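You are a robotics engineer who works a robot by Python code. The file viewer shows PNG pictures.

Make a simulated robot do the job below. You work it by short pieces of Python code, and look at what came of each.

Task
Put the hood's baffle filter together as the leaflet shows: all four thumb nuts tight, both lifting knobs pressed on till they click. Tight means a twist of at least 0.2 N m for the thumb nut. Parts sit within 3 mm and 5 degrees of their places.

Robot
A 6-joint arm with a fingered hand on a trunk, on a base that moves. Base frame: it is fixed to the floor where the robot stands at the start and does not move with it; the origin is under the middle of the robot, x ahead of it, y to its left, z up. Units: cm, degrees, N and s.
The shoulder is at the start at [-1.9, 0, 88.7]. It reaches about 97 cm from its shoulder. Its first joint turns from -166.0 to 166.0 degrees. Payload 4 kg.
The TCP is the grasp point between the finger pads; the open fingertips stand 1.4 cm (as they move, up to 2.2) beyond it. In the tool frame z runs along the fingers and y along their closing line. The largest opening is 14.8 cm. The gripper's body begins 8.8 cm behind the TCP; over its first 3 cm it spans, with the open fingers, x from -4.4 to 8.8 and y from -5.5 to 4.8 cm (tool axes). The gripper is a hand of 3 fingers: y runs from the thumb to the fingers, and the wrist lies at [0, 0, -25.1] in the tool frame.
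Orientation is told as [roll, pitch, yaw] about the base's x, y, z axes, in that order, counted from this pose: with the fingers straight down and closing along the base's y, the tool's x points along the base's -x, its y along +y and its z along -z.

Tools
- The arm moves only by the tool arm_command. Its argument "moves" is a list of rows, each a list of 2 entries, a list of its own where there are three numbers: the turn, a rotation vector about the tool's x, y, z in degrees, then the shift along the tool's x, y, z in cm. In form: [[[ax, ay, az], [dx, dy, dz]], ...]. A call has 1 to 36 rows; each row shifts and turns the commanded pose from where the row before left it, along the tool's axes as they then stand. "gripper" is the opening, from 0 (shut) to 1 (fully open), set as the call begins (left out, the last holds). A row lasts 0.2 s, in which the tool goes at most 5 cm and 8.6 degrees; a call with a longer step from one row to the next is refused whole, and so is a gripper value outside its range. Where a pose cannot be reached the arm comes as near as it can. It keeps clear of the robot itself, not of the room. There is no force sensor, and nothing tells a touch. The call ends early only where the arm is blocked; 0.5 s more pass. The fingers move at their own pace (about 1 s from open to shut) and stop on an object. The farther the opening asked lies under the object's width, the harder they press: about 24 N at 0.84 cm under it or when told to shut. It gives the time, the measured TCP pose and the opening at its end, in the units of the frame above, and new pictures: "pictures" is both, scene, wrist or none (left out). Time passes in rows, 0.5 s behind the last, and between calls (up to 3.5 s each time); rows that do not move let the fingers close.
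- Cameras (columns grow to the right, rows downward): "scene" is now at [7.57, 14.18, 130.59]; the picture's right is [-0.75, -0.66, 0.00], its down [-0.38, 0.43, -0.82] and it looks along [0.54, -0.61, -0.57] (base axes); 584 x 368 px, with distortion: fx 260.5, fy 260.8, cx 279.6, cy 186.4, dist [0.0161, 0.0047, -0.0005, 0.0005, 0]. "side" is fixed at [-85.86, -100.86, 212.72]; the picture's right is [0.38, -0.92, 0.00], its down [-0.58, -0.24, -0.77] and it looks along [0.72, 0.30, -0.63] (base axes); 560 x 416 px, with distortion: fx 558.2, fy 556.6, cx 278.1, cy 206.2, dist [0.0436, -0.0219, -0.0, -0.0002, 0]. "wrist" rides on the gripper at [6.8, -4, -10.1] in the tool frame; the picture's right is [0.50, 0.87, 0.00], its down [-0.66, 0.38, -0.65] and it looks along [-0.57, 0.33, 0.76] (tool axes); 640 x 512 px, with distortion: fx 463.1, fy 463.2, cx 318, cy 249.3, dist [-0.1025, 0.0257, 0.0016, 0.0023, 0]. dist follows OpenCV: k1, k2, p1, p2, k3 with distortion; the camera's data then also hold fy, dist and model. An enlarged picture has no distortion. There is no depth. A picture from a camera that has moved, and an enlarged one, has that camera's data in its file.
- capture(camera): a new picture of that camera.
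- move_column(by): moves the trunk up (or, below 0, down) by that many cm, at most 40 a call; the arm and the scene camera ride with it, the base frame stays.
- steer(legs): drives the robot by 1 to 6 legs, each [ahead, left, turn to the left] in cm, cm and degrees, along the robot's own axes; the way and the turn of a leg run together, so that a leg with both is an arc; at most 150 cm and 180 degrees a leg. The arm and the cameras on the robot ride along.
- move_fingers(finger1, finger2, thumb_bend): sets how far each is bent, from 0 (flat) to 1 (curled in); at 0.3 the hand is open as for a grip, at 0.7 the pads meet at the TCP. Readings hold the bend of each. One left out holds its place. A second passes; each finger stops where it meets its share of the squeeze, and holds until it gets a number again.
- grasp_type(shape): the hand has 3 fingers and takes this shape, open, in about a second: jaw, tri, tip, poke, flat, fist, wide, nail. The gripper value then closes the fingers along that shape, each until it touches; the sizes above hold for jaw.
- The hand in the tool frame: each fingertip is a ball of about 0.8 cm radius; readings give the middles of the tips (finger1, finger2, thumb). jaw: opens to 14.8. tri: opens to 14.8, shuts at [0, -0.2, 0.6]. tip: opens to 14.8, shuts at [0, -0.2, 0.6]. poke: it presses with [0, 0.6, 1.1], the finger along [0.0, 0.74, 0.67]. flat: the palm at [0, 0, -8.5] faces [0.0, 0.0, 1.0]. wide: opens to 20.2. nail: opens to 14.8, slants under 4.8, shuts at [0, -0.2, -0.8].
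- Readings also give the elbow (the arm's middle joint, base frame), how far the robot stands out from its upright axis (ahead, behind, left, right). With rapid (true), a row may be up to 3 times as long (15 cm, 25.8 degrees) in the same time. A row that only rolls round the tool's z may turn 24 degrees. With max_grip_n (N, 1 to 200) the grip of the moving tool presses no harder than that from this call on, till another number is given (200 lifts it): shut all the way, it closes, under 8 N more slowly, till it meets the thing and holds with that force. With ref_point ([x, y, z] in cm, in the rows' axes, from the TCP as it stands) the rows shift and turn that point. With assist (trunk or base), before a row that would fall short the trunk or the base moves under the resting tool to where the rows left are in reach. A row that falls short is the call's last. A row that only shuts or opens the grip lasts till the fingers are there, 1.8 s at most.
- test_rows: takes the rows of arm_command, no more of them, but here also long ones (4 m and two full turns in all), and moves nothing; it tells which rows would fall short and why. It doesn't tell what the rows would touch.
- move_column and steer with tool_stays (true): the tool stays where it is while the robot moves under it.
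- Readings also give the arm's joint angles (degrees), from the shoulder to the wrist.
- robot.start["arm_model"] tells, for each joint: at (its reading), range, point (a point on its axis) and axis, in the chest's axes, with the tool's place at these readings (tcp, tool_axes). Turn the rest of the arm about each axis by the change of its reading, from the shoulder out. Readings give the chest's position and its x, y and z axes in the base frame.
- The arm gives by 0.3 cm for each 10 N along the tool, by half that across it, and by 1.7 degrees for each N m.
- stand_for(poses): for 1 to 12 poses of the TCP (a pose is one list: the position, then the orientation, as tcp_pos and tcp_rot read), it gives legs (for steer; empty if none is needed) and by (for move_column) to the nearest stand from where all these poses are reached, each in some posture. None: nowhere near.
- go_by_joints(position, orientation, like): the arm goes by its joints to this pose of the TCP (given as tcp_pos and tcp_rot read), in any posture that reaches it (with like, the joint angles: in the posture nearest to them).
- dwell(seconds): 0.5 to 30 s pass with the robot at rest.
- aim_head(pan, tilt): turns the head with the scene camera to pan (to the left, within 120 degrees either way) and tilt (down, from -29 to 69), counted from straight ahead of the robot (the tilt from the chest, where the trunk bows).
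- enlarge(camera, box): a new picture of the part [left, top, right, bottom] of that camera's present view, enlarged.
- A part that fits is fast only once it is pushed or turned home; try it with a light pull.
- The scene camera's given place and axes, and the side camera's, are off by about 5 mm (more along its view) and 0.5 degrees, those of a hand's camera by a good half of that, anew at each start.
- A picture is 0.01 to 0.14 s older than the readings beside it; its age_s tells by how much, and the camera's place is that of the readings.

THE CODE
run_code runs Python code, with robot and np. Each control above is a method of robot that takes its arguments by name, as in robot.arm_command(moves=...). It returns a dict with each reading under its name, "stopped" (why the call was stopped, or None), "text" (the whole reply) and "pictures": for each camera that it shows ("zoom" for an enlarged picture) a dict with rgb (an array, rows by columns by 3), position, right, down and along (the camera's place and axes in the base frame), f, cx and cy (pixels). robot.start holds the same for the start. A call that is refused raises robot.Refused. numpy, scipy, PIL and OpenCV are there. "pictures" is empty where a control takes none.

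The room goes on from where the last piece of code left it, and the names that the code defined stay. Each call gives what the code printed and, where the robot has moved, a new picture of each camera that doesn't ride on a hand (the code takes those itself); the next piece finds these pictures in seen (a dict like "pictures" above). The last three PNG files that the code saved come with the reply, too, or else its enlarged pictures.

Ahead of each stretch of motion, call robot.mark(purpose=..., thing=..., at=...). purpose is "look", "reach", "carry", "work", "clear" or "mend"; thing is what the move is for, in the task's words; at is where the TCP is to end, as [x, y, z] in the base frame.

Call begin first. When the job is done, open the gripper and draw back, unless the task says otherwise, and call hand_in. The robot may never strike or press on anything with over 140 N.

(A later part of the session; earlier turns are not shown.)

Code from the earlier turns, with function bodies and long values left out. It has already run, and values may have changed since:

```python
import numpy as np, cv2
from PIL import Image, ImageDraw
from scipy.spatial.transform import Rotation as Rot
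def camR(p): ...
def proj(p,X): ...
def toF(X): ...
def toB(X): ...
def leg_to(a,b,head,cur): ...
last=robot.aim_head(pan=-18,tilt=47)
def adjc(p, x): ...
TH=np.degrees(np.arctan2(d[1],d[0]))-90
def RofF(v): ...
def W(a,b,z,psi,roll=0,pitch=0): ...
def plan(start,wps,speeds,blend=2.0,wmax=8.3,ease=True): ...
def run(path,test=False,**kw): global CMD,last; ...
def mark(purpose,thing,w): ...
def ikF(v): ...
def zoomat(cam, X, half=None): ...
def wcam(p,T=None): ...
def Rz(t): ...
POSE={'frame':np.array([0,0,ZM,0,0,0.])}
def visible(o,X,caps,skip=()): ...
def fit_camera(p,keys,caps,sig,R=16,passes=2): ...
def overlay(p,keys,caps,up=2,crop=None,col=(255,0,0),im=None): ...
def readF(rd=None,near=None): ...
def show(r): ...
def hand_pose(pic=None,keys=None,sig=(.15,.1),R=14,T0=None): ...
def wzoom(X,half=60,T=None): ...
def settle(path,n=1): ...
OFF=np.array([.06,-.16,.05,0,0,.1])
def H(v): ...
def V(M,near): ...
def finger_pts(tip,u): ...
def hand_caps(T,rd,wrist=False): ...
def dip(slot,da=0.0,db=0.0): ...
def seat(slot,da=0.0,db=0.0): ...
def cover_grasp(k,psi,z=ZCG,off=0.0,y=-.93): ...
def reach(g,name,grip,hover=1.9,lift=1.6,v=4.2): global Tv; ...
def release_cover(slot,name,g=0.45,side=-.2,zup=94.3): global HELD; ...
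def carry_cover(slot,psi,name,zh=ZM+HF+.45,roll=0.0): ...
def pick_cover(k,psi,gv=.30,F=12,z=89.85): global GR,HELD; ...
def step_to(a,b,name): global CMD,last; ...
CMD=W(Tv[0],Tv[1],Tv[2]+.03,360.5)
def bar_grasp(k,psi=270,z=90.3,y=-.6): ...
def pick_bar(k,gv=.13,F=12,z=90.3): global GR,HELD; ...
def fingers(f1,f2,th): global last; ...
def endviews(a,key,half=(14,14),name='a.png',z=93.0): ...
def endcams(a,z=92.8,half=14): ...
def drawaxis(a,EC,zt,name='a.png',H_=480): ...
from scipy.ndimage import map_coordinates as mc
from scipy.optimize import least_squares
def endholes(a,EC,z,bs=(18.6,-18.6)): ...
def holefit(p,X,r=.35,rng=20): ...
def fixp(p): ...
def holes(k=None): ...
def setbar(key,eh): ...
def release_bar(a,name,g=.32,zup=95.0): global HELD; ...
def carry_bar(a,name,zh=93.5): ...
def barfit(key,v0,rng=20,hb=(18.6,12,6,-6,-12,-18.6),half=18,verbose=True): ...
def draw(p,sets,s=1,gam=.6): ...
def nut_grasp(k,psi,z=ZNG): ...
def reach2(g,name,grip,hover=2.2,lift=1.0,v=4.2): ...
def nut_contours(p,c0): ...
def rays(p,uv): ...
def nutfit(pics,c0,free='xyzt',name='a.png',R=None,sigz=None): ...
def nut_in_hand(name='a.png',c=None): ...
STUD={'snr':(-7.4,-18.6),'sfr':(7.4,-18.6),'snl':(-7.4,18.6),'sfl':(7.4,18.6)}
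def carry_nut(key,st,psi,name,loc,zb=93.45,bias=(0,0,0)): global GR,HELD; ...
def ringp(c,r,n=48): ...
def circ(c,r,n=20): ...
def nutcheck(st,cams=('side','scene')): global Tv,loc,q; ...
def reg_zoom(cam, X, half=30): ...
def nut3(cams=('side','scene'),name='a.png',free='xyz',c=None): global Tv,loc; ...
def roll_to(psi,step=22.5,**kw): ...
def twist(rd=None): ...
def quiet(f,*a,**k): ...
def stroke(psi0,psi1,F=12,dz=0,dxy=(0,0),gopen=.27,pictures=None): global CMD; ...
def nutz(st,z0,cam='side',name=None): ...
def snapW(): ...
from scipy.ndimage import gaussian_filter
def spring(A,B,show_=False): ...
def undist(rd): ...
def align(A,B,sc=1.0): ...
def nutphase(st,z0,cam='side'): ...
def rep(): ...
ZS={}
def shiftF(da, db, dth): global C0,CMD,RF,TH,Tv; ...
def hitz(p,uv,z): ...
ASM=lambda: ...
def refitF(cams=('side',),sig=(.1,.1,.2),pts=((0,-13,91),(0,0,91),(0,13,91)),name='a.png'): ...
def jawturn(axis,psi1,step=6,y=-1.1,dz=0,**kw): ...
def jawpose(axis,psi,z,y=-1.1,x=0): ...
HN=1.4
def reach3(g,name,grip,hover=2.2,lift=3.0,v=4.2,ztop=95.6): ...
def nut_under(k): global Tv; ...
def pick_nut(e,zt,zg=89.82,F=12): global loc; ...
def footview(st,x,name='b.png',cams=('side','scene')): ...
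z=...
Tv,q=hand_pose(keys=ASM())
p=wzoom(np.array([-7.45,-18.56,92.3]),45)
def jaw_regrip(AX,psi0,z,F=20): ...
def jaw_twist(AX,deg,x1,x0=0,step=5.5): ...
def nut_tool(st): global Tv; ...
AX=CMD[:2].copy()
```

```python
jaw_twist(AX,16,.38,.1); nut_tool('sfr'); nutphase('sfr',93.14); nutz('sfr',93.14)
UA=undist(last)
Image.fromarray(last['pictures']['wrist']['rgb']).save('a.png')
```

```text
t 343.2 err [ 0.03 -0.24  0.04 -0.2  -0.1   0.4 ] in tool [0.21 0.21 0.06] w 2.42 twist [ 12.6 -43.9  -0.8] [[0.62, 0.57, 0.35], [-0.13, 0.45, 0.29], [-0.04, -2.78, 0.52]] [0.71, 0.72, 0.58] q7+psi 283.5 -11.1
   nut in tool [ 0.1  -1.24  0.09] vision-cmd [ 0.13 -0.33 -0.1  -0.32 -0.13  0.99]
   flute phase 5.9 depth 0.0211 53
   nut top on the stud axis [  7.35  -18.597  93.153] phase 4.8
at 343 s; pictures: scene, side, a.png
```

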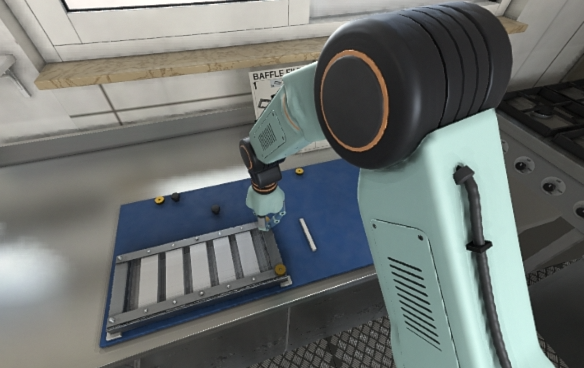

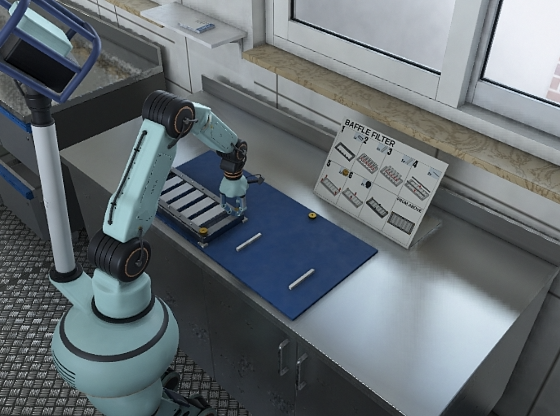

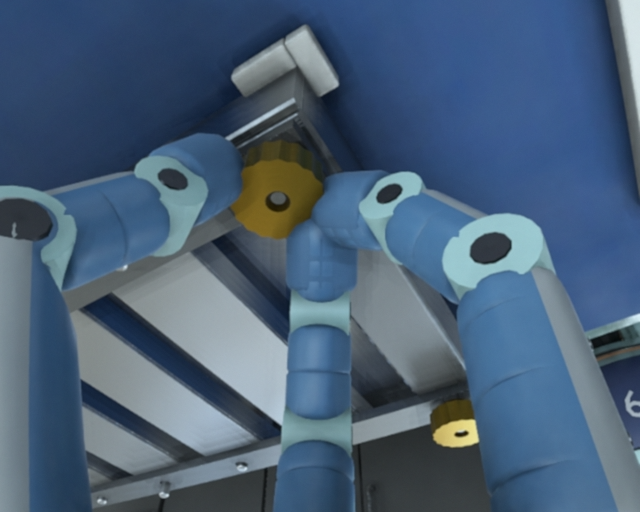

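```python
def align2(A,B):
    pa=wcam(A['m'],A['T']); G=[gaussian_filter(S['m']['rgb'].astype(float).mean(2),.8) for S in (A,B)]
    G=[(g-gaussian_filter(g,6)) for g in G]; gy,gx=np.gradient(G[0]); mag=np.hypot(gx,gy); mag[:12]=mag[-12:]=0; mag[:,:12]=mag[:,-12:]=0
    v,u=np.nonzero(mag>1.0); u0=np.c_[u,v].astype(float)
    o,d=rays(pa,u0); hit=lambda z:o+d*((z-o[2])/d[:,2])[:,None]
    X=hit(91.3); onf=(abs(X[:,0])<9.2)&(abs(X[:,1])<20.3); Xc=hit(88.3); X=np.where(onf[:,None],X,np.where((Xc[:,:1]>-11.3),Xc,hit(0.)))
    caps=[(a_,b_,r_+.3) for a_,b_,r_ in hand_caps(A['T'],A['rd'],True)+hand_caps(A['T'],B['rd'],True)]
    keep=dict(POSE); POSE.clear(); ok=(d[:,2]<-.15*np.linalg.norm(d,axis=1))&visible(o,o+d/np.linalg.norm(d,axis=1)[:,None]*15,caps); POSE.update(keep)
    for st,(a,b) in STUD.items():
        c=np.array([a,b,92.6]); dn=d/np.linalg.norm(d,axis=1)[:,None]; ok&=np.linalg.norm(np.cross(c-o,dn),axis=1)>1.7
    X,u0=X[ok],u0[ok]; x=B['T']-A['T']
    for sg in (2.5,1.2,0):
        g0,g1=[gaussian_filter(g,sg) if sg else g for g in G]; i0=mc(g0,u0.T[::-1],order=1)
        r=least_squares(lambda x:(mc(g1,proj(wcam(A['m'],A['T']+x),toB(X)).T[::-1],order=1,mode='nearest')-i0),x,loss='soft_l1',f_scale=1.,x_scale=.1,jac='3-point'); x=r.x
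    return x,int((X[:,2]>50).sum()),int((X[:,2]<50).sum()),round(float(np.sqrt(np.mean(r.fun**2))/np.sqrt(np.mean(i0**2))),2)
def let_go(st,g=.42):
    A=undist(last); d=nut_tool(st); quiet(run,[CMD],gripper=g,pictures='wrist'); B=undist(last); nut_tool(st); x,n1,n2,rr=align2(A,B)
    f=-RofF(CMD).T@x[:3]/.015; tq=-x[5]/1.7+(f[0]*-d[1]+f[1]*d[0])/100
    print('   sprang',x.round(2),(n1,n2,rr),'side force (tool)',f[:2].round(0),'twist about the TCP',round(-x[5]/1.7,2),'about the nut',round(tq,2)); nutphase(st,93.14); return tq
let_go('sfr')
```

```text
nut in tool [ 0.1  -1.24  0.09] vision-cmd [ 0.13 -0.33 -0.1  -0.32 -0.13  0.99]
   nut in tool [ 0.28 -1.14  0.14] vision-cmd [ 0.13 -0.11 -0.04 -0.17 -0.12 -0.06]
   sprang [ 0.    0.16  0.05  0.24 -0.12 -1.34] (29963, 1963, 0.17) side force (tool) [9. 5.] twist about the TCP 0.79 about the nut 0.91
   flute phase 5.5 depth 0.0223 196
at 345 s; pictures: scene, side, 1120_zoom.png
```

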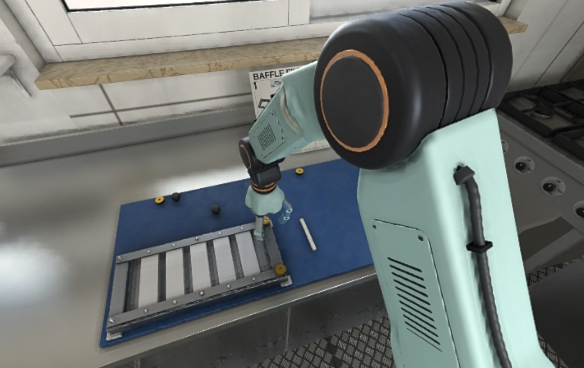

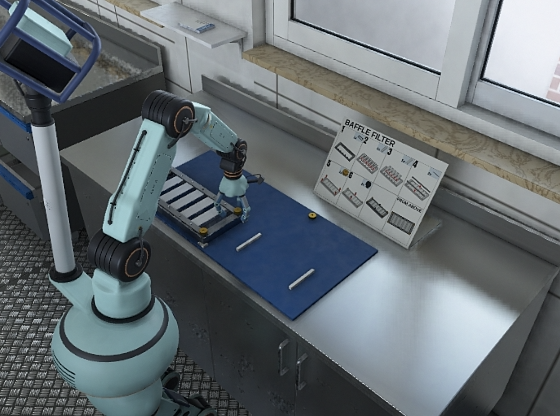

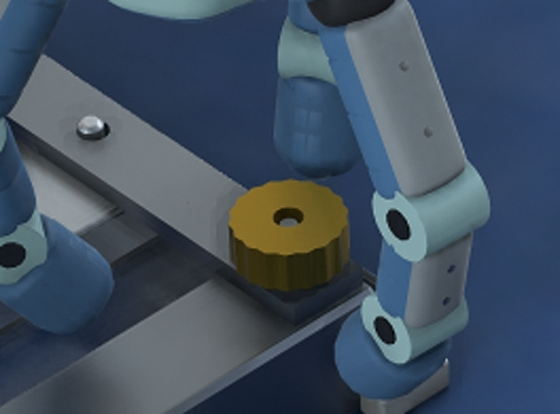

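```python
POSE['n3']=np.array([7.35,-18.6,91.74,0,0,0.])
g=nut_grasp('n2',262); g[:2]-=[.1,0]; print(ikF(g))
reach3(g,'third thumb nut',.34); e,zt=nut_under('n2')
```

```text
(array([ 7.2, 55.6,  0. , 52.9,  1. , 64.1,  1.6]), np.float64(0.0))
t 349.3 read [ 26.02 -35.91  92.07   0.3    0.1  261.8 ] err [-0.07 -0.12  0.05  0.3   0.1  -0.2 ] w 5.04 stop None q7 2.0
   tips [[2.78, 1.76, 0.6], [-2.75, 1.76, 0.53], [-0.03, -3.34, 0.64]] bend [0.57, 0.57, 0.56]
   nut top [ 26.113 -35.599  89.939] tilt [ 0.3 -0.7] phase 3.6 mad 0.0029
   hand true z 91.91 cmd 92.02 offset from the nut [-0.09 -0.31]
at 349 s; pictures: scene, side, a.png
```

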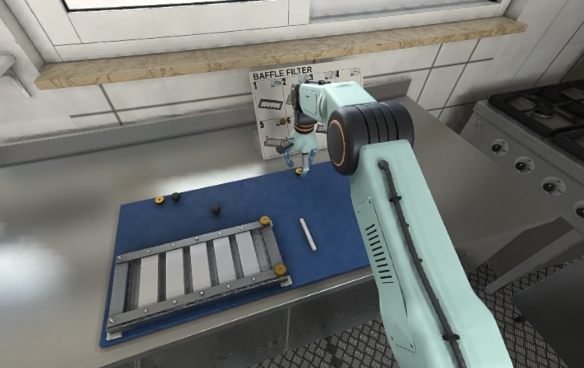

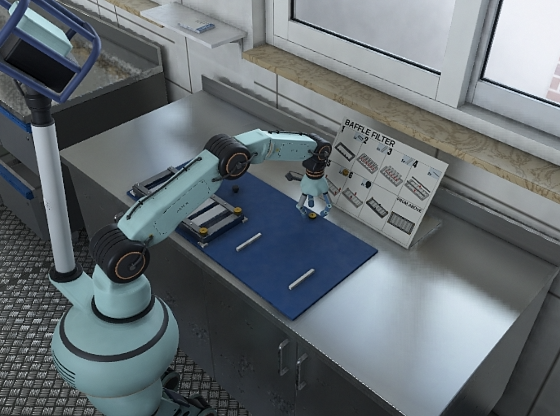

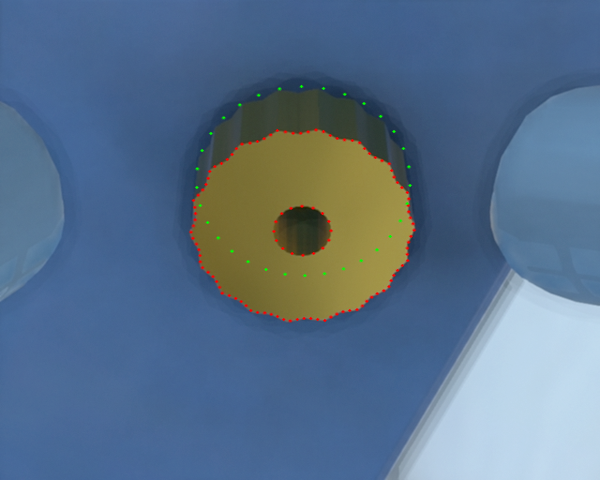

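```python
pick_nut(e*.75,zt,zg=89.76)
cur=last['robot x, y, heading']; L=leg_to(-39.35,-2.5,cur[2],cur); print(L)
print(ikF(W(-7.4,18.6-L[1],97.5,470)), ikF(W(7.4,18.6-L[1],94,460)), ikF(W(26.7,10.3-L[1],89.8,300)))
```

```text
t 350.5 read [ 26.18 -35.57  90.16   0.3    0.   261.8 ] err [ 0.01 -0.01  0.29  0.3   0.   -0.2 ] w 5.04 stop None q7 2.3
   tips [[2.78, 1.76, 0.6], [-2.75, 1.76, 0.53], [-0.03, -3.34, 0.64]] bend [0.57, 0.57, 0.56]
t 351.8 read [ 26.19 -35.56  90.16   0.3    0.   261.8 ] err [ 0.02 -0.01  0.29  0.3   0.   -0.2 ] w 2.27 stop None q7 2.3
   tips [[1.51, 0.84, 0.51], [-1.58, 0.92, 0.5], [0.04, -1.59, 0.54]] bend [0.65, 0.65, 0.64]
   nut top [ 26.291 -35.549  90.233] tilt [-0.7 -0.7] phase 2.2 mad 0.0019
   in tool [ 0.03  0.1  -0.07] axis [ 0.6 -0.5]
[0.44763669327620964, 26.421424688397785, 0.0]
(array([ -31.7,   12.1,    0. ,  123.1,   -6.2,   38.7, -162.5]), np.float64(0.0)) (array([ -22.6,   30.4,    0. ,   97. ,   -3.9,   45.9, -163.7]), np.float64(0.0)) (array([ -9.5,  59. ,   0. ,  45.9,  -1.3,  67.7, -18.9]), np.float64(0.0))
at 352 s; pictures: scene, side, a.png
```

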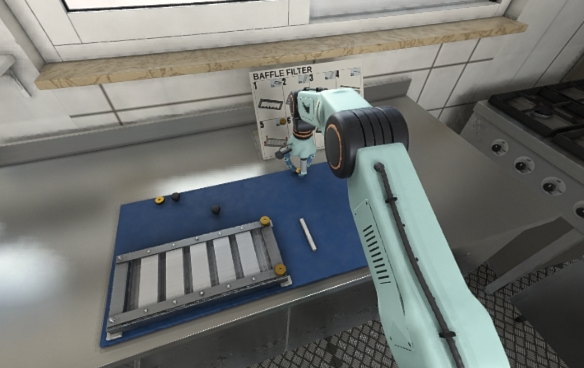

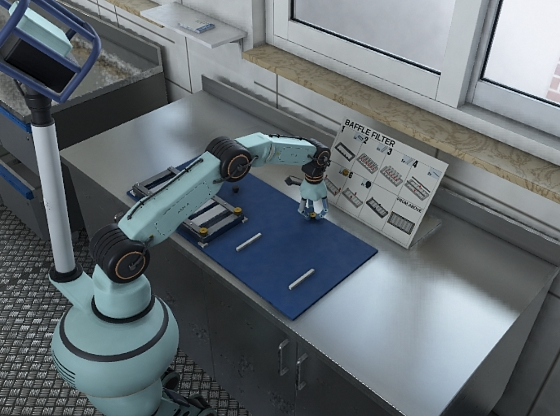

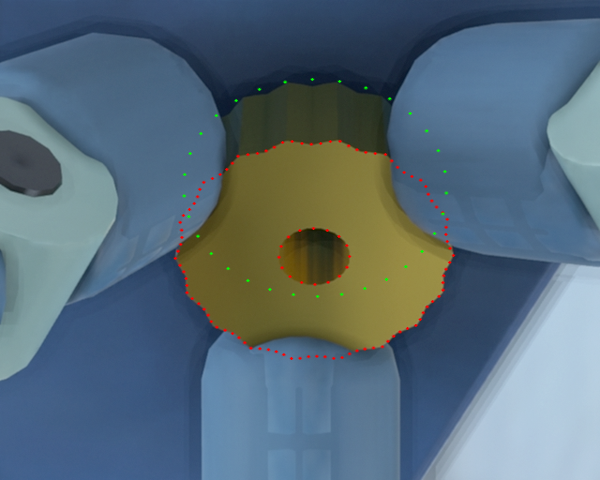

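```python
POSE.pop('n2'); mark('carry','third thumb nut',W(-7.4,18.6,93.6,472))
pre=W(-7.55,18.6-26.4,97.0,472)
run(plan(CMD,[CMD+[0,0,7.3,0,0,0],pre],[1.7,3.8],blend=[3.0,0]))
cur=last['robot x, y, heading']; L=leg_to(-39.35,-2.5,cur[2],cur)
last=robot.steer(legs=[L]); new=last['robot x, y, heading']
def Bm(c): M=np.eye(4); M[:3,:3]=Rz(c[2]-TH); M[:3,3]=toF([c[0],c[1],0]); return M
CMD=V(Bm(new)@np.linalg.inv(Bm(cur))@H(CMD),CMD[5]); print(cur,new,toF([new[0],new[1],0]).round(2),CMD.round(2)); show(last)
last['pictures']={}; Tv,q=hand_pose(sig=(.25,.12),keys=ASM()); Image.fromarray(overlay(q,ASM(),hand_caps(Tv,last,True),up=1.3)).save('a.png')
```

```text
t 358.3 read [ -7.43  -7.71  96.84   0.2   -0.1  472.2 ] err [ 0.12  0.09 -0.16  0.2  -0.1   0.2 ] w 2.21 stop None q7 -163.9
   tips [[1.59, 0.88, 0.46], [-1.5, 0.87, 0.49], [0.04, -1.59, 0.54]] bend [0.65, 0.65, 0.64]
[-3.74, -23.89, -20.6] [6.77, 1.27, -21.2] [-38.83  -1.66   0.  ] [ -7.01  19.13  97.     0.     0.   471.4 ]
t 361.4 read [ -7.52  19.17  96.91  -0.2    0.2  471.9 ] err [-0.51  0.04 -0.09 -0.2   0.2   0.5 ] w 2.21 stop None q7 -163.4
   tips [[1.59, 0.88, 0.46], [-1.5, 0.87, 0.49], [0.04, -1.59, 0.54]] bend [0.65, 0.65, 0.64]
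   vision [ -7.21  19.09  96.72  -0.28   0.11 471.94] -cmd [-0.2  -0.04 -0.28 -0.28  0.11  0.54] -read [ 0.31 -0.08 -0.19 -0.08 -0.09  0.04] 0.421 473
at 361 s; pictures: scene, side, a.png
```

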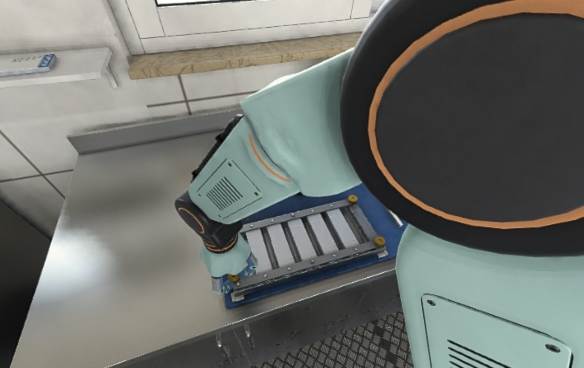

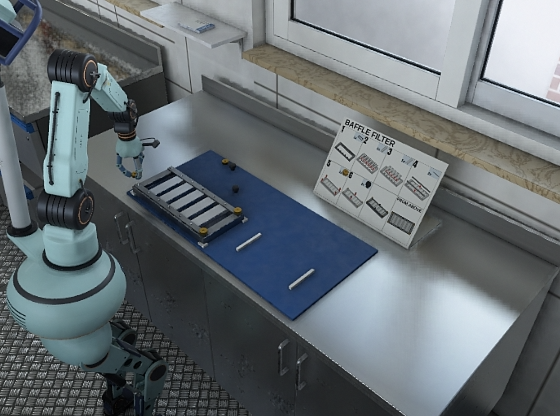

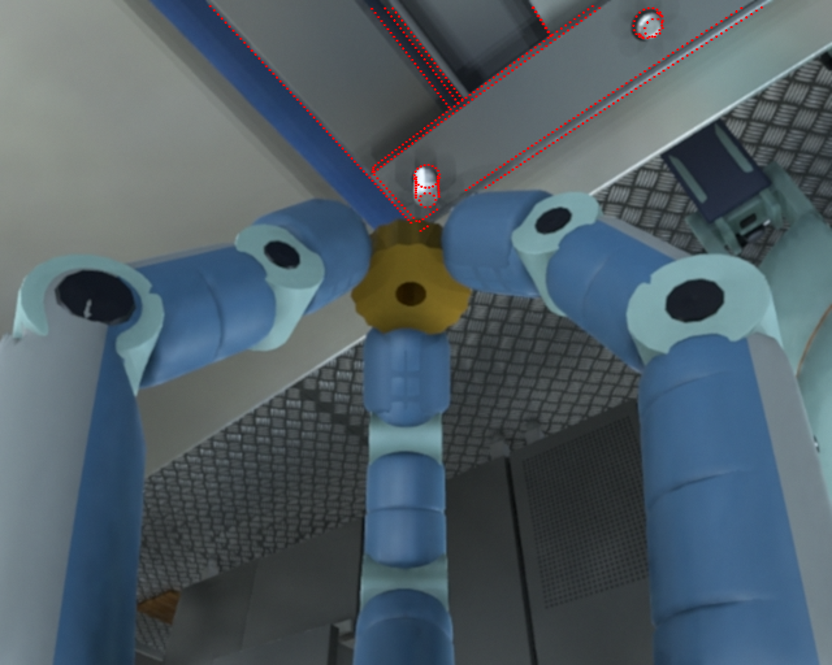

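```python
CMD=W(Tv[0]-.12,Tv[1]+.03,Tv[2]+.2,471.9); OFF=OFF+np.array([.18,0,0,0,0,0]); print(OFF)
_zoomat0=zoomat if '_zoomat0' not in globals() else _zoomat0
SCN=np.zeros(6)
def zoomat(cam,X,half=None):
    p=_zoomat0(cam,X,half)
    return adjc(p,SCN) if cam=='scene' else p
caps=hand_caps(Tv,last); p=_zoomat0('scene',np.array([0,2,91.]),100)
p2,v,n=fit_camera(p,ASM(),caps,[.2,.2,.2,.15,.15,.1],R=14,passes=3)
SCN=np.r_[camR(p).T@(p2['position']-p['position']),np.degrees(Rot.from_matrix(camR(p).T@camR(p2)).as_rotvec())]; print(SCN.round(3),v,n)
Image.fromarray(overlay(adjc(p,SCN),ASM(),caps,up=1.8)).save('a.png')
ims=[]
for st in ('snl','sfl'):
    a,b=STUD[st]
    for cam in ('side','scene'):
        p=zoomat(cam,np.array([a,b,92.5]),9); im=draw(p,[(ringp([a,b,93.03],.19,12),(255,0,0))],s=1.0,gam=.9); h,w=im.shape[:2]; ims.append(np.array(Image.fromarray(im[h//2-100:h//2+100,w//2-100:w//2+100]).resize((400,400),Image.LANCZOS))); ZS[st,cam]=p
Image.fromarray(np.hstack(ims)).save('b.png')
```

```text
[ 0.24 -0.16  0.05  0.    0.    0.1 ]
[ 0.03  -0.115 -0.089 -0.062 -0.035  0.031] 0.573 625
at 361 s; pictures: a.png, b.png
```

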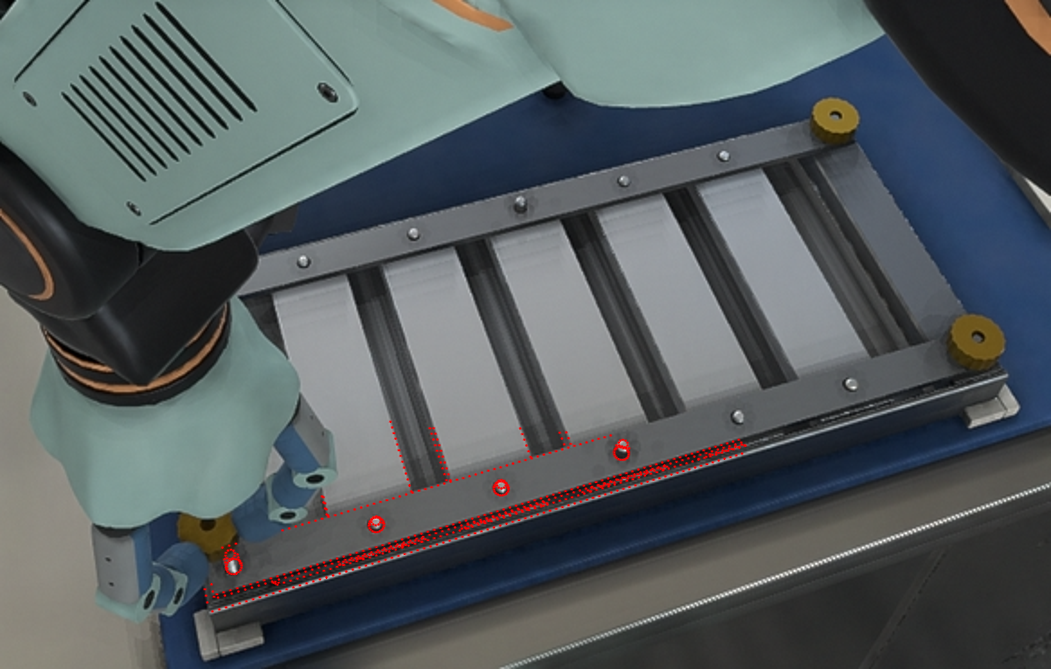

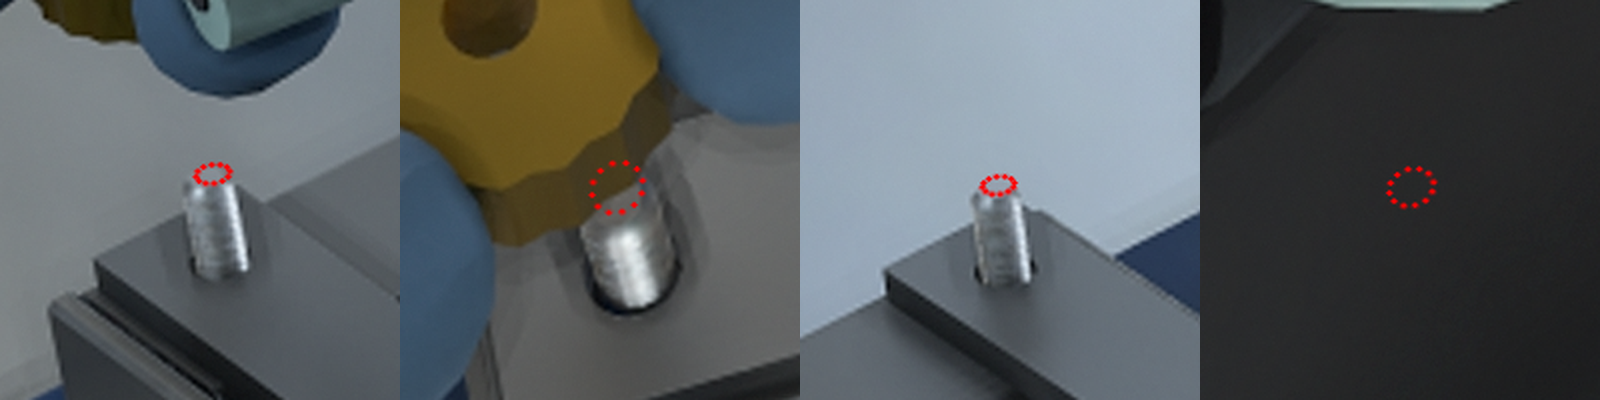

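```python
STUD['snl']=(-7.44,18.6); STUD['sfl']=(7.38,18.61)
x=nut3(name='b.png')
d=np.r_[np.array(STUD['snl'])-x[:2],93.35+HN-x[2],0,0,0]; d[1]*=.9; print(d)
c0=CMD+d
run(settle(plan(CMD,[c0+[0,0,.9,0,0,0],c0],[.9,.6],blend=0,ease=False)),pictures='wrist')
x=nut3(); footview('snl',x)
```

```text
vision [ -7.21  19.09  96.72  -0.27   0.13 471.94] -cmd [ 0.12 -0.03 -0.2  -0.27  0.13  0.04] -read [ 0.13 -0.08 -0.19 -0.07 -0.07  0.04] 0.422 470
    side shift px [-0.5  1.7] px/cm 31.0 0.521 580
    scene shift px [-1.9  3.2] px/cm 50.6 0.438 373
   nut top [-7.416 19.079 96.597] tilt [0. 0.] phase 13.5 mad 0.0167
   in tool [-0.06  0.2   0.12] bottom 95.2
[-0.02437554 -0.43075364 -1.84717438  0.          0.          0.        ]
t 362.2 read [ -7.26  18.65  94.94  -0.2    0.3  471.9 ] err [ 0.1  -0.04 -0.13 -0.2   0.3  -0.  ] w 2.21 stop None q7 -163.7
   tips [[1.59, 0.88, 0.46], [-1.5, 0.87, 0.49], [0.04, -1.59, 0.54]] bend [0.65, 0.65, 0.64]
   vision [ -7.25  18.68  94.94  -0.2    0.18 471.91] -cmd [ 0.11 -0.01 -0.13 -0.2   0.18  0.01] -read [ 0.01  0.03 -0.   -0.   -0.12  0.01] 0.395 487
    side shift px [0.1 0.6] px/cm 31.0 0.522 841
    scene shift px [3.5 1.5] px/cm 49.4 0.452 328
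   nut top [-7.489 18.724 94.774] tilt [ 0. -0.] phase 14.0 mad 0.0091
   in tool [-0.14  0.21  0.16] bottom 93.37
    side shift px [-0.   1.6] px/cm 37.9 0.477 912
    scene shift px [1.6 2.7] px/cm 57.9 0.431 318
at 362 s; pictures: scene, side, a.png, b.png
```

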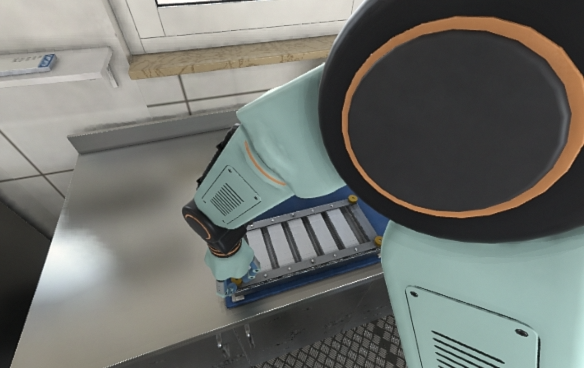

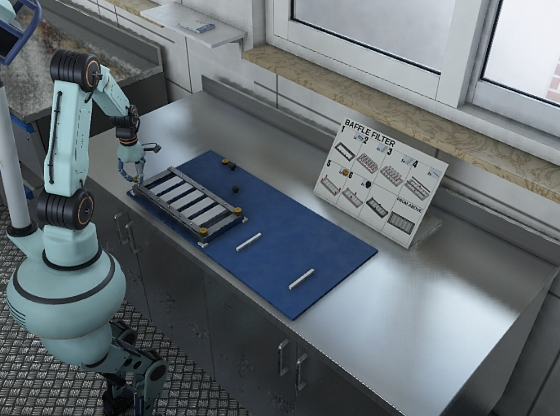

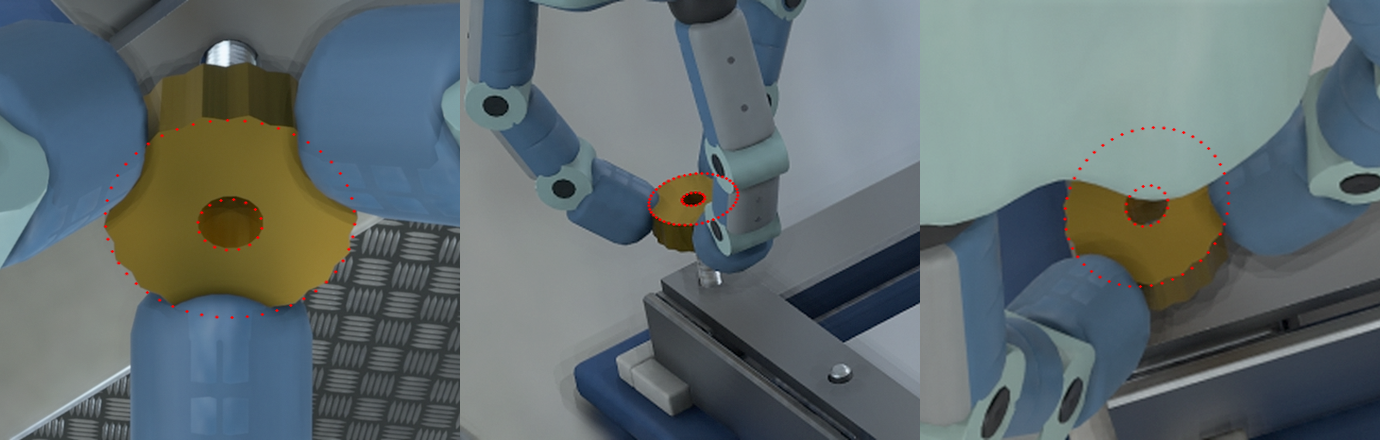

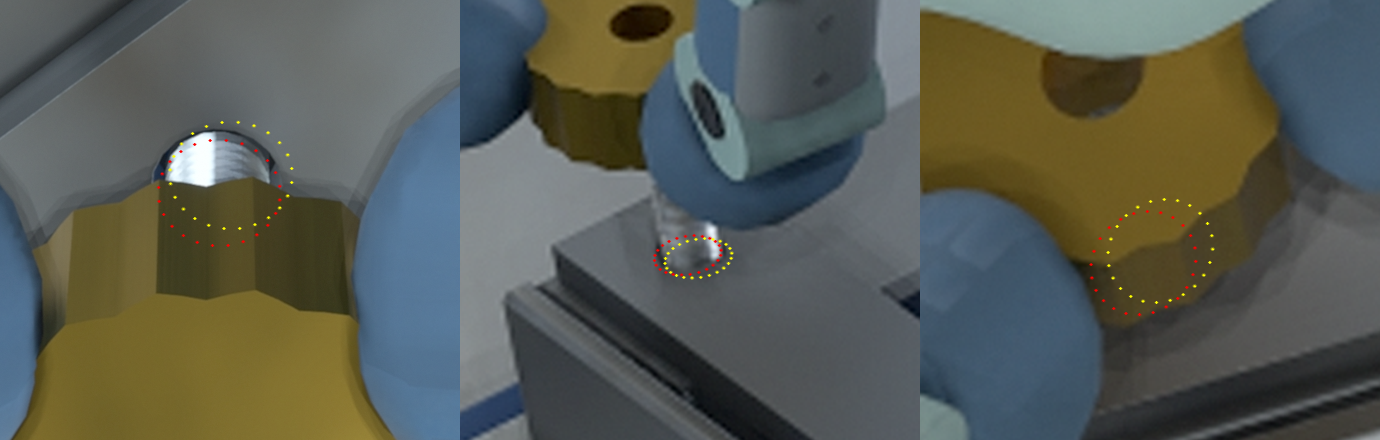

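```python
c0=CMD+[.05,-.04,0,0,0,0]
run([c0,c0-[0,0,.3,0,0,0],c0-[0,0,.7,0,0,0]],pictures='wrist')
x=nut3()
```

```text
t 363.2 read [ -7.15  18.51  94.22  -0.1    0.3  471.9 ] err [ 0.16 -0.14 -0.15 -0.1   0.3  -0.  ] w 2.21 stop None q7 -163.6
   tips [[1.44, 0.95, 0.48], [-1.58, 0.88, 0.54], [-0.05, -1.65, 0.47]] bend [0.65, 0.65, 0.64]
   vision [ -7.15  18.64  94.18  -0.11   0.15 471.89] -cmd [ 0.16 -0.01 -0.18 -0.11  0.15 -0.01] -read [ 0.    0.13 -0.04 -0.01 -0.15 -0.  ] 0.379 494
    side shift px [-0.1  0.6] px/cm 31.6 0.53 892
    scene shift px [3.3 1.7] px/cm 48.8 0.459 300
   nut top [-7.404 18.704 94.003] tilt [ 0. -0.] phase 12.7 mad 0.0104
   in tool [-0.16  0.21  0.18] bottom 92.6
at 363 s; pictures: scene, side, a.png
```

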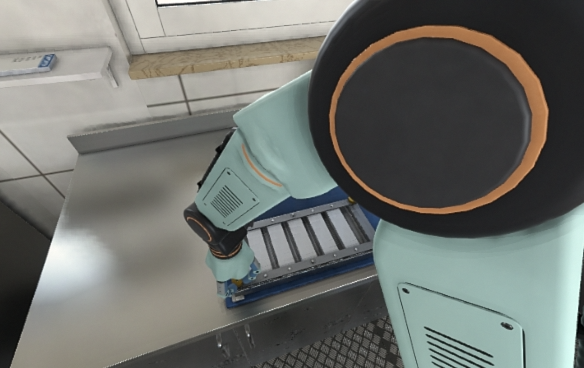

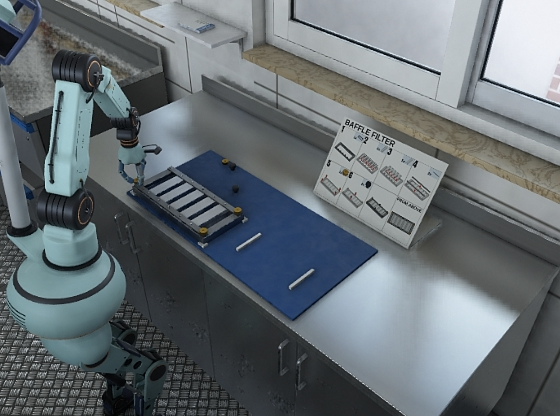

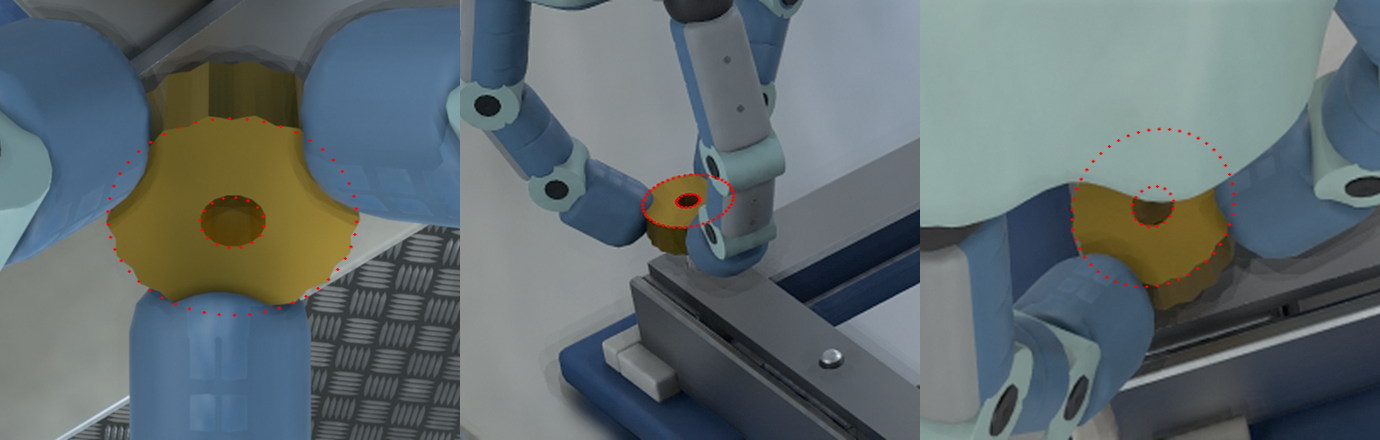

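```python
c0=CMD+[-.06,.02,0,0,0,0]
run([c0-[0,0,.35,0,0,0],c0-[0,0,.72,0,0,0]],pictures='wrist'); z0=nutz('snl',93.55); x=nut3(name='b.png')
mark('work','third thumb nut',CMD)
roll_to(141,pictures='wrist'); print(twist()); z=nutz('snl',93.45,name='a.png'); Tv,q=hand_pose(keys=ASM())
```

```text
t 363.9 read [ -7.21  18.63  93.83  -0.2    0.3  471.9 ] err [ 0.16 -0.03  0.18 -0.2   0.3  -0.  ] w 2.24 stop None q7 -163.5
   tips [[1.52, 0.98, 0.45], [-1.58, 0.88, 0.54], [0.06, -1.61, 0.6]] bend [0.65, 0.65, 0.64]
   nut top on the stud axis [-7.483 18.623 93.603] phase 10.3
   vision [ -7.17  18.62  93.7   -0.21   0.18 471.89] -cmd [ 0.19 -0.05  0.05 -0.21  0.18 -0.01] -read [ 0.04 -0.02 -0.13 -0.01 -0.12 -0.01] 0.374 511
    side shift px [0.2 0.7] px/cm 30.9 0.533 975
    scene shift px [4.  1.8] px/cm 48.5 0.454 272
   nut top [-7.429 18.695 93.572] tilt [0. 0.] phase 12.1 mad 0.0126
   in tool [-0.17  0.21  0.13] bottom 92.17
t 367.6 read [ -7.2   18.84  93.71  -0.3    0.2  140.9 ] err [ 0.17  0.18  0.06 -0.3   0.2  -0.1 ] w 2.27 stop None q7 167.5
   tips [[1.52, 0.98, 0.45], [-1.58, 0.97, 0.58], [-0.04, -1.62, 0.49]] bend [0.65, 0.65, 0.64]
[ 2.8113668  -1.54676469 -1.41442321]
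   nut top on the stud axis [-7.485 18.624 93.514] phase 3.4
   vision [ -7.14  18.68  93.58  -0.58  -0.03 141.05] -cmd [ 0.22  0.01 -0.07 -0.58 -0.03  0.05] -read [ 0.05 -0.17 -0.13 -0.28 -0.23  0.15] 0.442 577
at 368 s; pictures: scene, side, b.png, a.png
```

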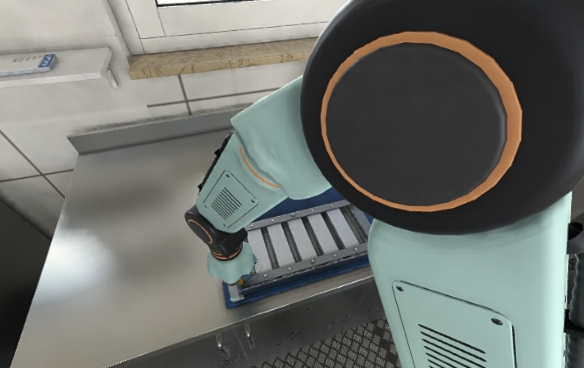

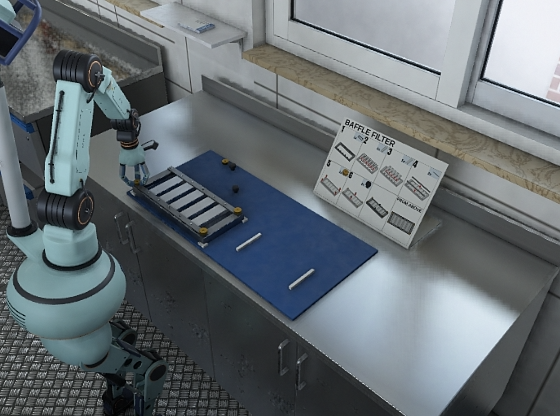

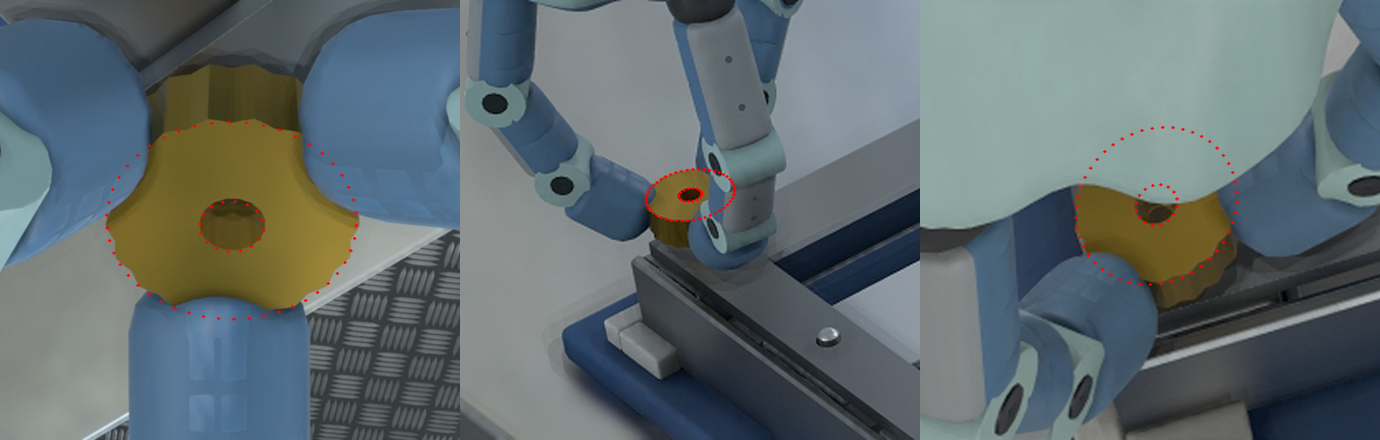

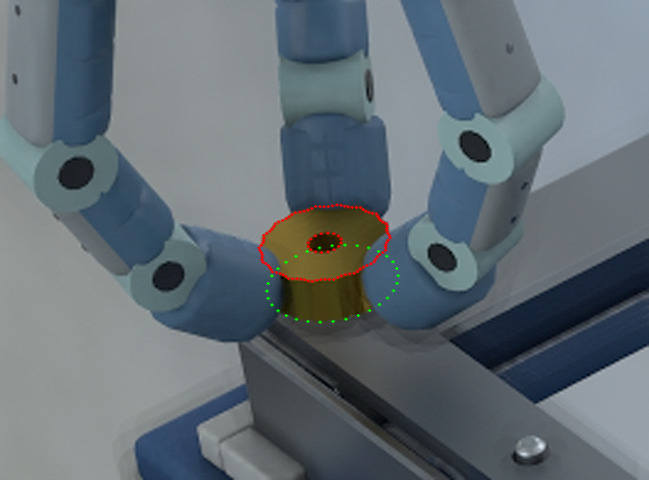

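```python
for dz,dxy in ((-.18,(-.06,0)),(-.09,(0,0)),(-.06,(0,0))):
    stroke(472,141,F=10,dz=dz,dxy=dxy,pictures='wrist'); z1=nutz('snl',z-.09,name='a.png')
    done=twist().mean()<-6 or z-z1<.06; z=z1
    if done: break
print(CMD.round(2)); nut_tool('snl'); x,l_,n=nut_in_hand(name='b.png'); nutphase('snl',z)
```

```text
t 375.8 err [ 0.12  0.14 -0.22  0.    0.5  -0.  ] w 1.88 twist [-1.9 -0.9 -2. ] -1.6 tips z [0.63 0.63 0.56] q7 168.6
   nut top on the stud axis [-7.49  18.626 93.421] phase 21.3
t 384.5 err [-0.35  0.17 -0.06  0.1   0.   -0.3 ] w 1.74 twist [20.  11.  -1.9] 9.7 tips z [0.46 0.4  0.64] q7 168.2
   nut top on the stud axis [-7.632 18.701 93.411] phase 8.1
[ -7.43  18.67  93.38   0.     0.   141.  ]
   nut in tool [0.21 0.01 0.01] vision-cmd [-0.17  0.07 -0.24  0.25  0.06  0.03]
   nut top [-7.379 18.733 93.641] tilt [0.1 0.3] phase 8.0 mad 0.0025
   in tool [ 0.37 -0.17 -0.32] axis [ 0.3 -0. ]
   flute phase 8.1 depth 0.014 68
at 385 s; pictures: scene, side, a.png, b.png
```

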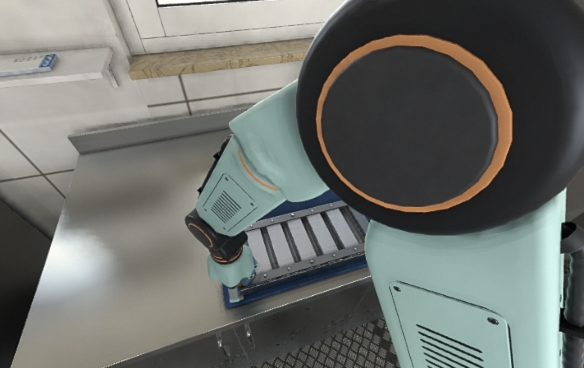

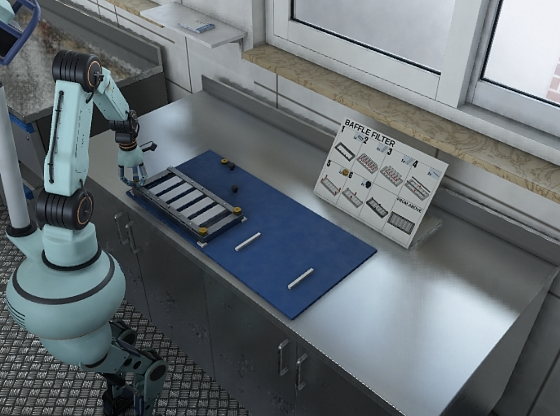

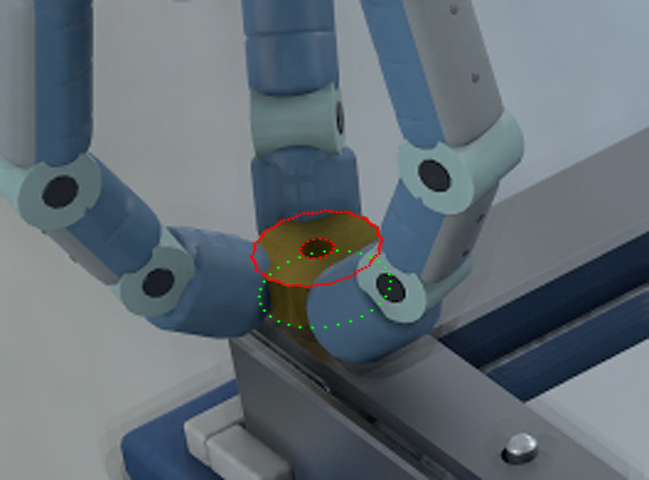

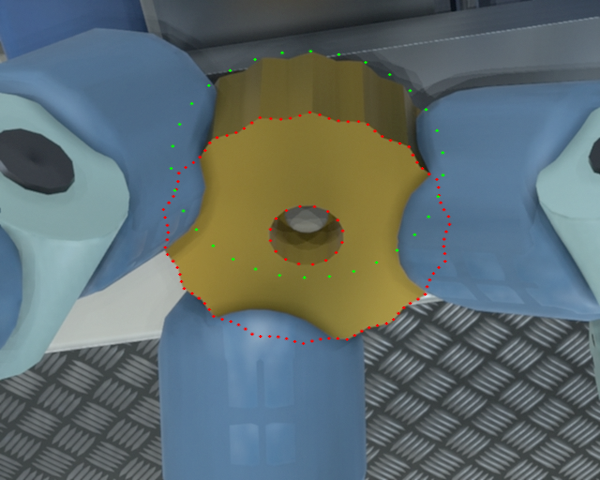

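```python
mark('work','third thumb nut',CMD)
run([CMD+[0,0,.1,0,0,0]],gripper=.27,pictures='wrist')
refitF(pts=((0,-13,91),(0,0,91),(0,13,91)),name='b.png'); print(CMD.round(2))
for st in ('snr','sfr'): nutz(st,93.14); nutphase(st,93.14)
z=nutz('snl',93.33); nut_tool('snl'); x,l_,n=nut_in_hand(name='a.png'); nutphase('snl',z)
```

```text
t 385.8 read [ -7.44  18.73  93.42  -0.1    0.3  141.  ] err [-0.02  0.06 -0.06 -0.1   0.3  -0.  ] w 4.1 stop None q7 168.1
   tips [[2.43, 1.49, 0.59], [-2.41, 1.36, 0.54], [-0.04, -2.87, 0.59]] bend [0.59, 0.59, 0.59]
   frame moved [-0.053  0.205  0.254] 0.594 TH -21.74 C0 [ 43.42 -11.53   0.  ]
[ -7.29  18.5   93.48   0.     0.   140.75]
   nut top on the stud axis [ -7.485 -18.54   93.139] phase 4.3
   flute phase 1.4 depth 0.0232 232
   nut top on the stud axis [  7.345 -18.592  93.132] phase 6.7
   flute phase 5.7 depth 0.0232 236
   nut top on the stud axis [-7.458 18.61  93.346] phase 6.5
   nut in tool [-0.31  0.08  0.19] vision-cmd [ 0.14 -0.03 -0.16  0.02  0.35 -0.  ]
   nut top [-7.361 18.713 93.549] tilt [0.  0.3] phase 5.7 mad 0.0028
   in tool [-0.14 -0.08 -0.13] axis [ 0.5 -0.2]
   flute phase 5.8 depth 0.0206 48
at 386 s; pictures: scene, side, b.png, a.png
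```

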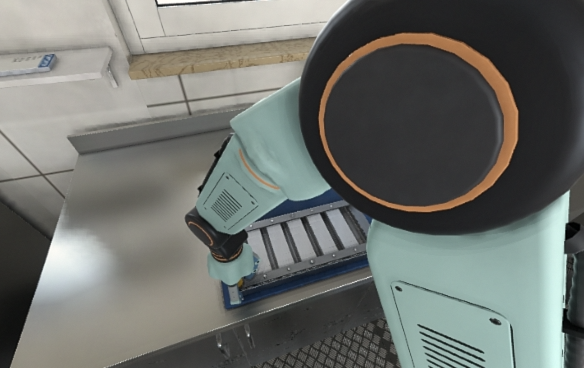

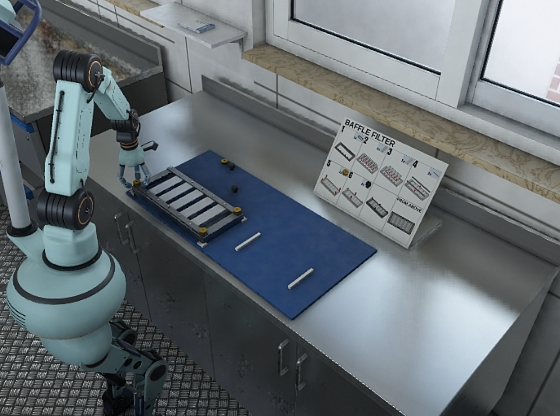

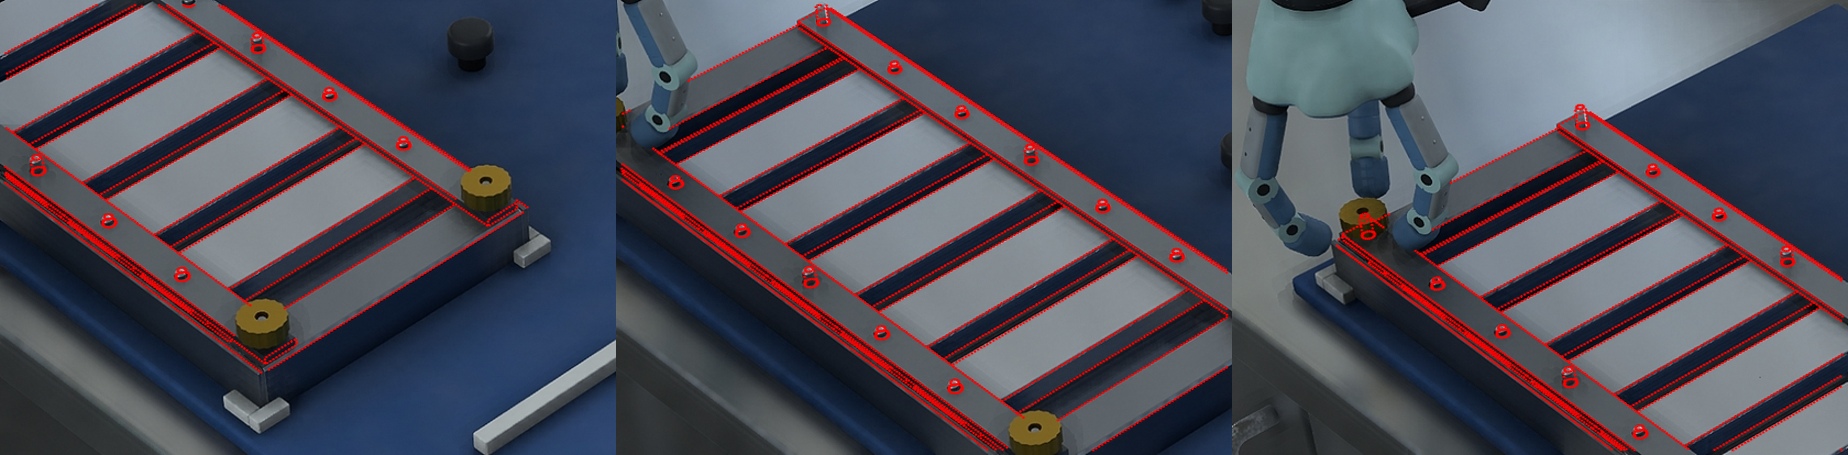

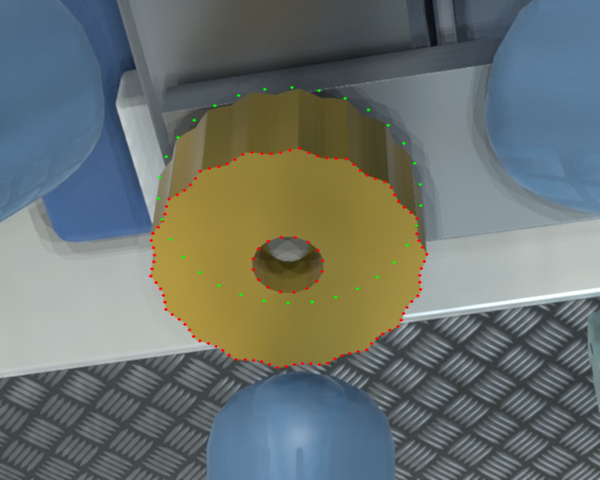

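```python
def stroke2(psi0,psi1,dz=0,dxy=(0,0),gopen=.27,bend=(.655,.655,.65),F=10,opened=False):
    global CMD,last
    c=CMD+[dxy[0],dxy[1],dz,0,0,0]; d=psi0-CMD[5]; n=int(np.ceil(abs(d)/23.5+.4)); w=np.ones(n); w[0]=.6; u=np.cumsum(w)/w.sum()
    quiet(run,np.array([c]+[c+[0,0,0,0,0,d*s] for s in u]),gripper=gopen,max_grip_n=F)
    quiet(fingers,*bend); w0=last['grip_width']; t0=np.array(last['fingertips']); e0=readF()-CMD
    quiet(roll_to,psi1,step=23.5,pictures='wrist')
    m=readF(); print('t',last['t'],'closed w',w0,np.hypot(t0[:,0],t0[:,1]).round(2),e0[:3].round(2),'| end err',(m-CMD)[:3].round(2),'w',last['grip_width'],'twist',twist().round(1),last['bend'],'q7',last['joint angles'][6])
stroke2(471,141,dz=-.04,dxy=(-.13,.14)); z=nutz('snl',93.26,name='a.png'); nut_tool('snl'); x,l_,n=nut_in_hand(name='b.png'); nutphase('snl',z)
```

```text
t 394.3 closed w 1.8 [2.16 1.84 1.69] [ 0.08  0.19 -0.01] | end err [ 0.16 -0.01 -0.12] w 1.58 twist [-14.6 -14.1   0. ] [0.62, 0.64, 0.65] q7 167.7
   nut top on the stud axis [-7.499 18.631 93.245] phase 19.6
   nut in tool [-0.24  0.24  0.01] vision-cmd [ 0.32  0.   -0.3   0.34  0.37  0.26]
   nut top [-7.353 18.629 93.527] tilt [0.1 0.2] phase 15.3 mad 0.0027
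   in tool [-0.08  0.06 -0.21] axis [0.4 0. ]
   flute phase 18.4 depth 0.0135 54
at 394 s; pictures: scene, side, a.png, b.png
```

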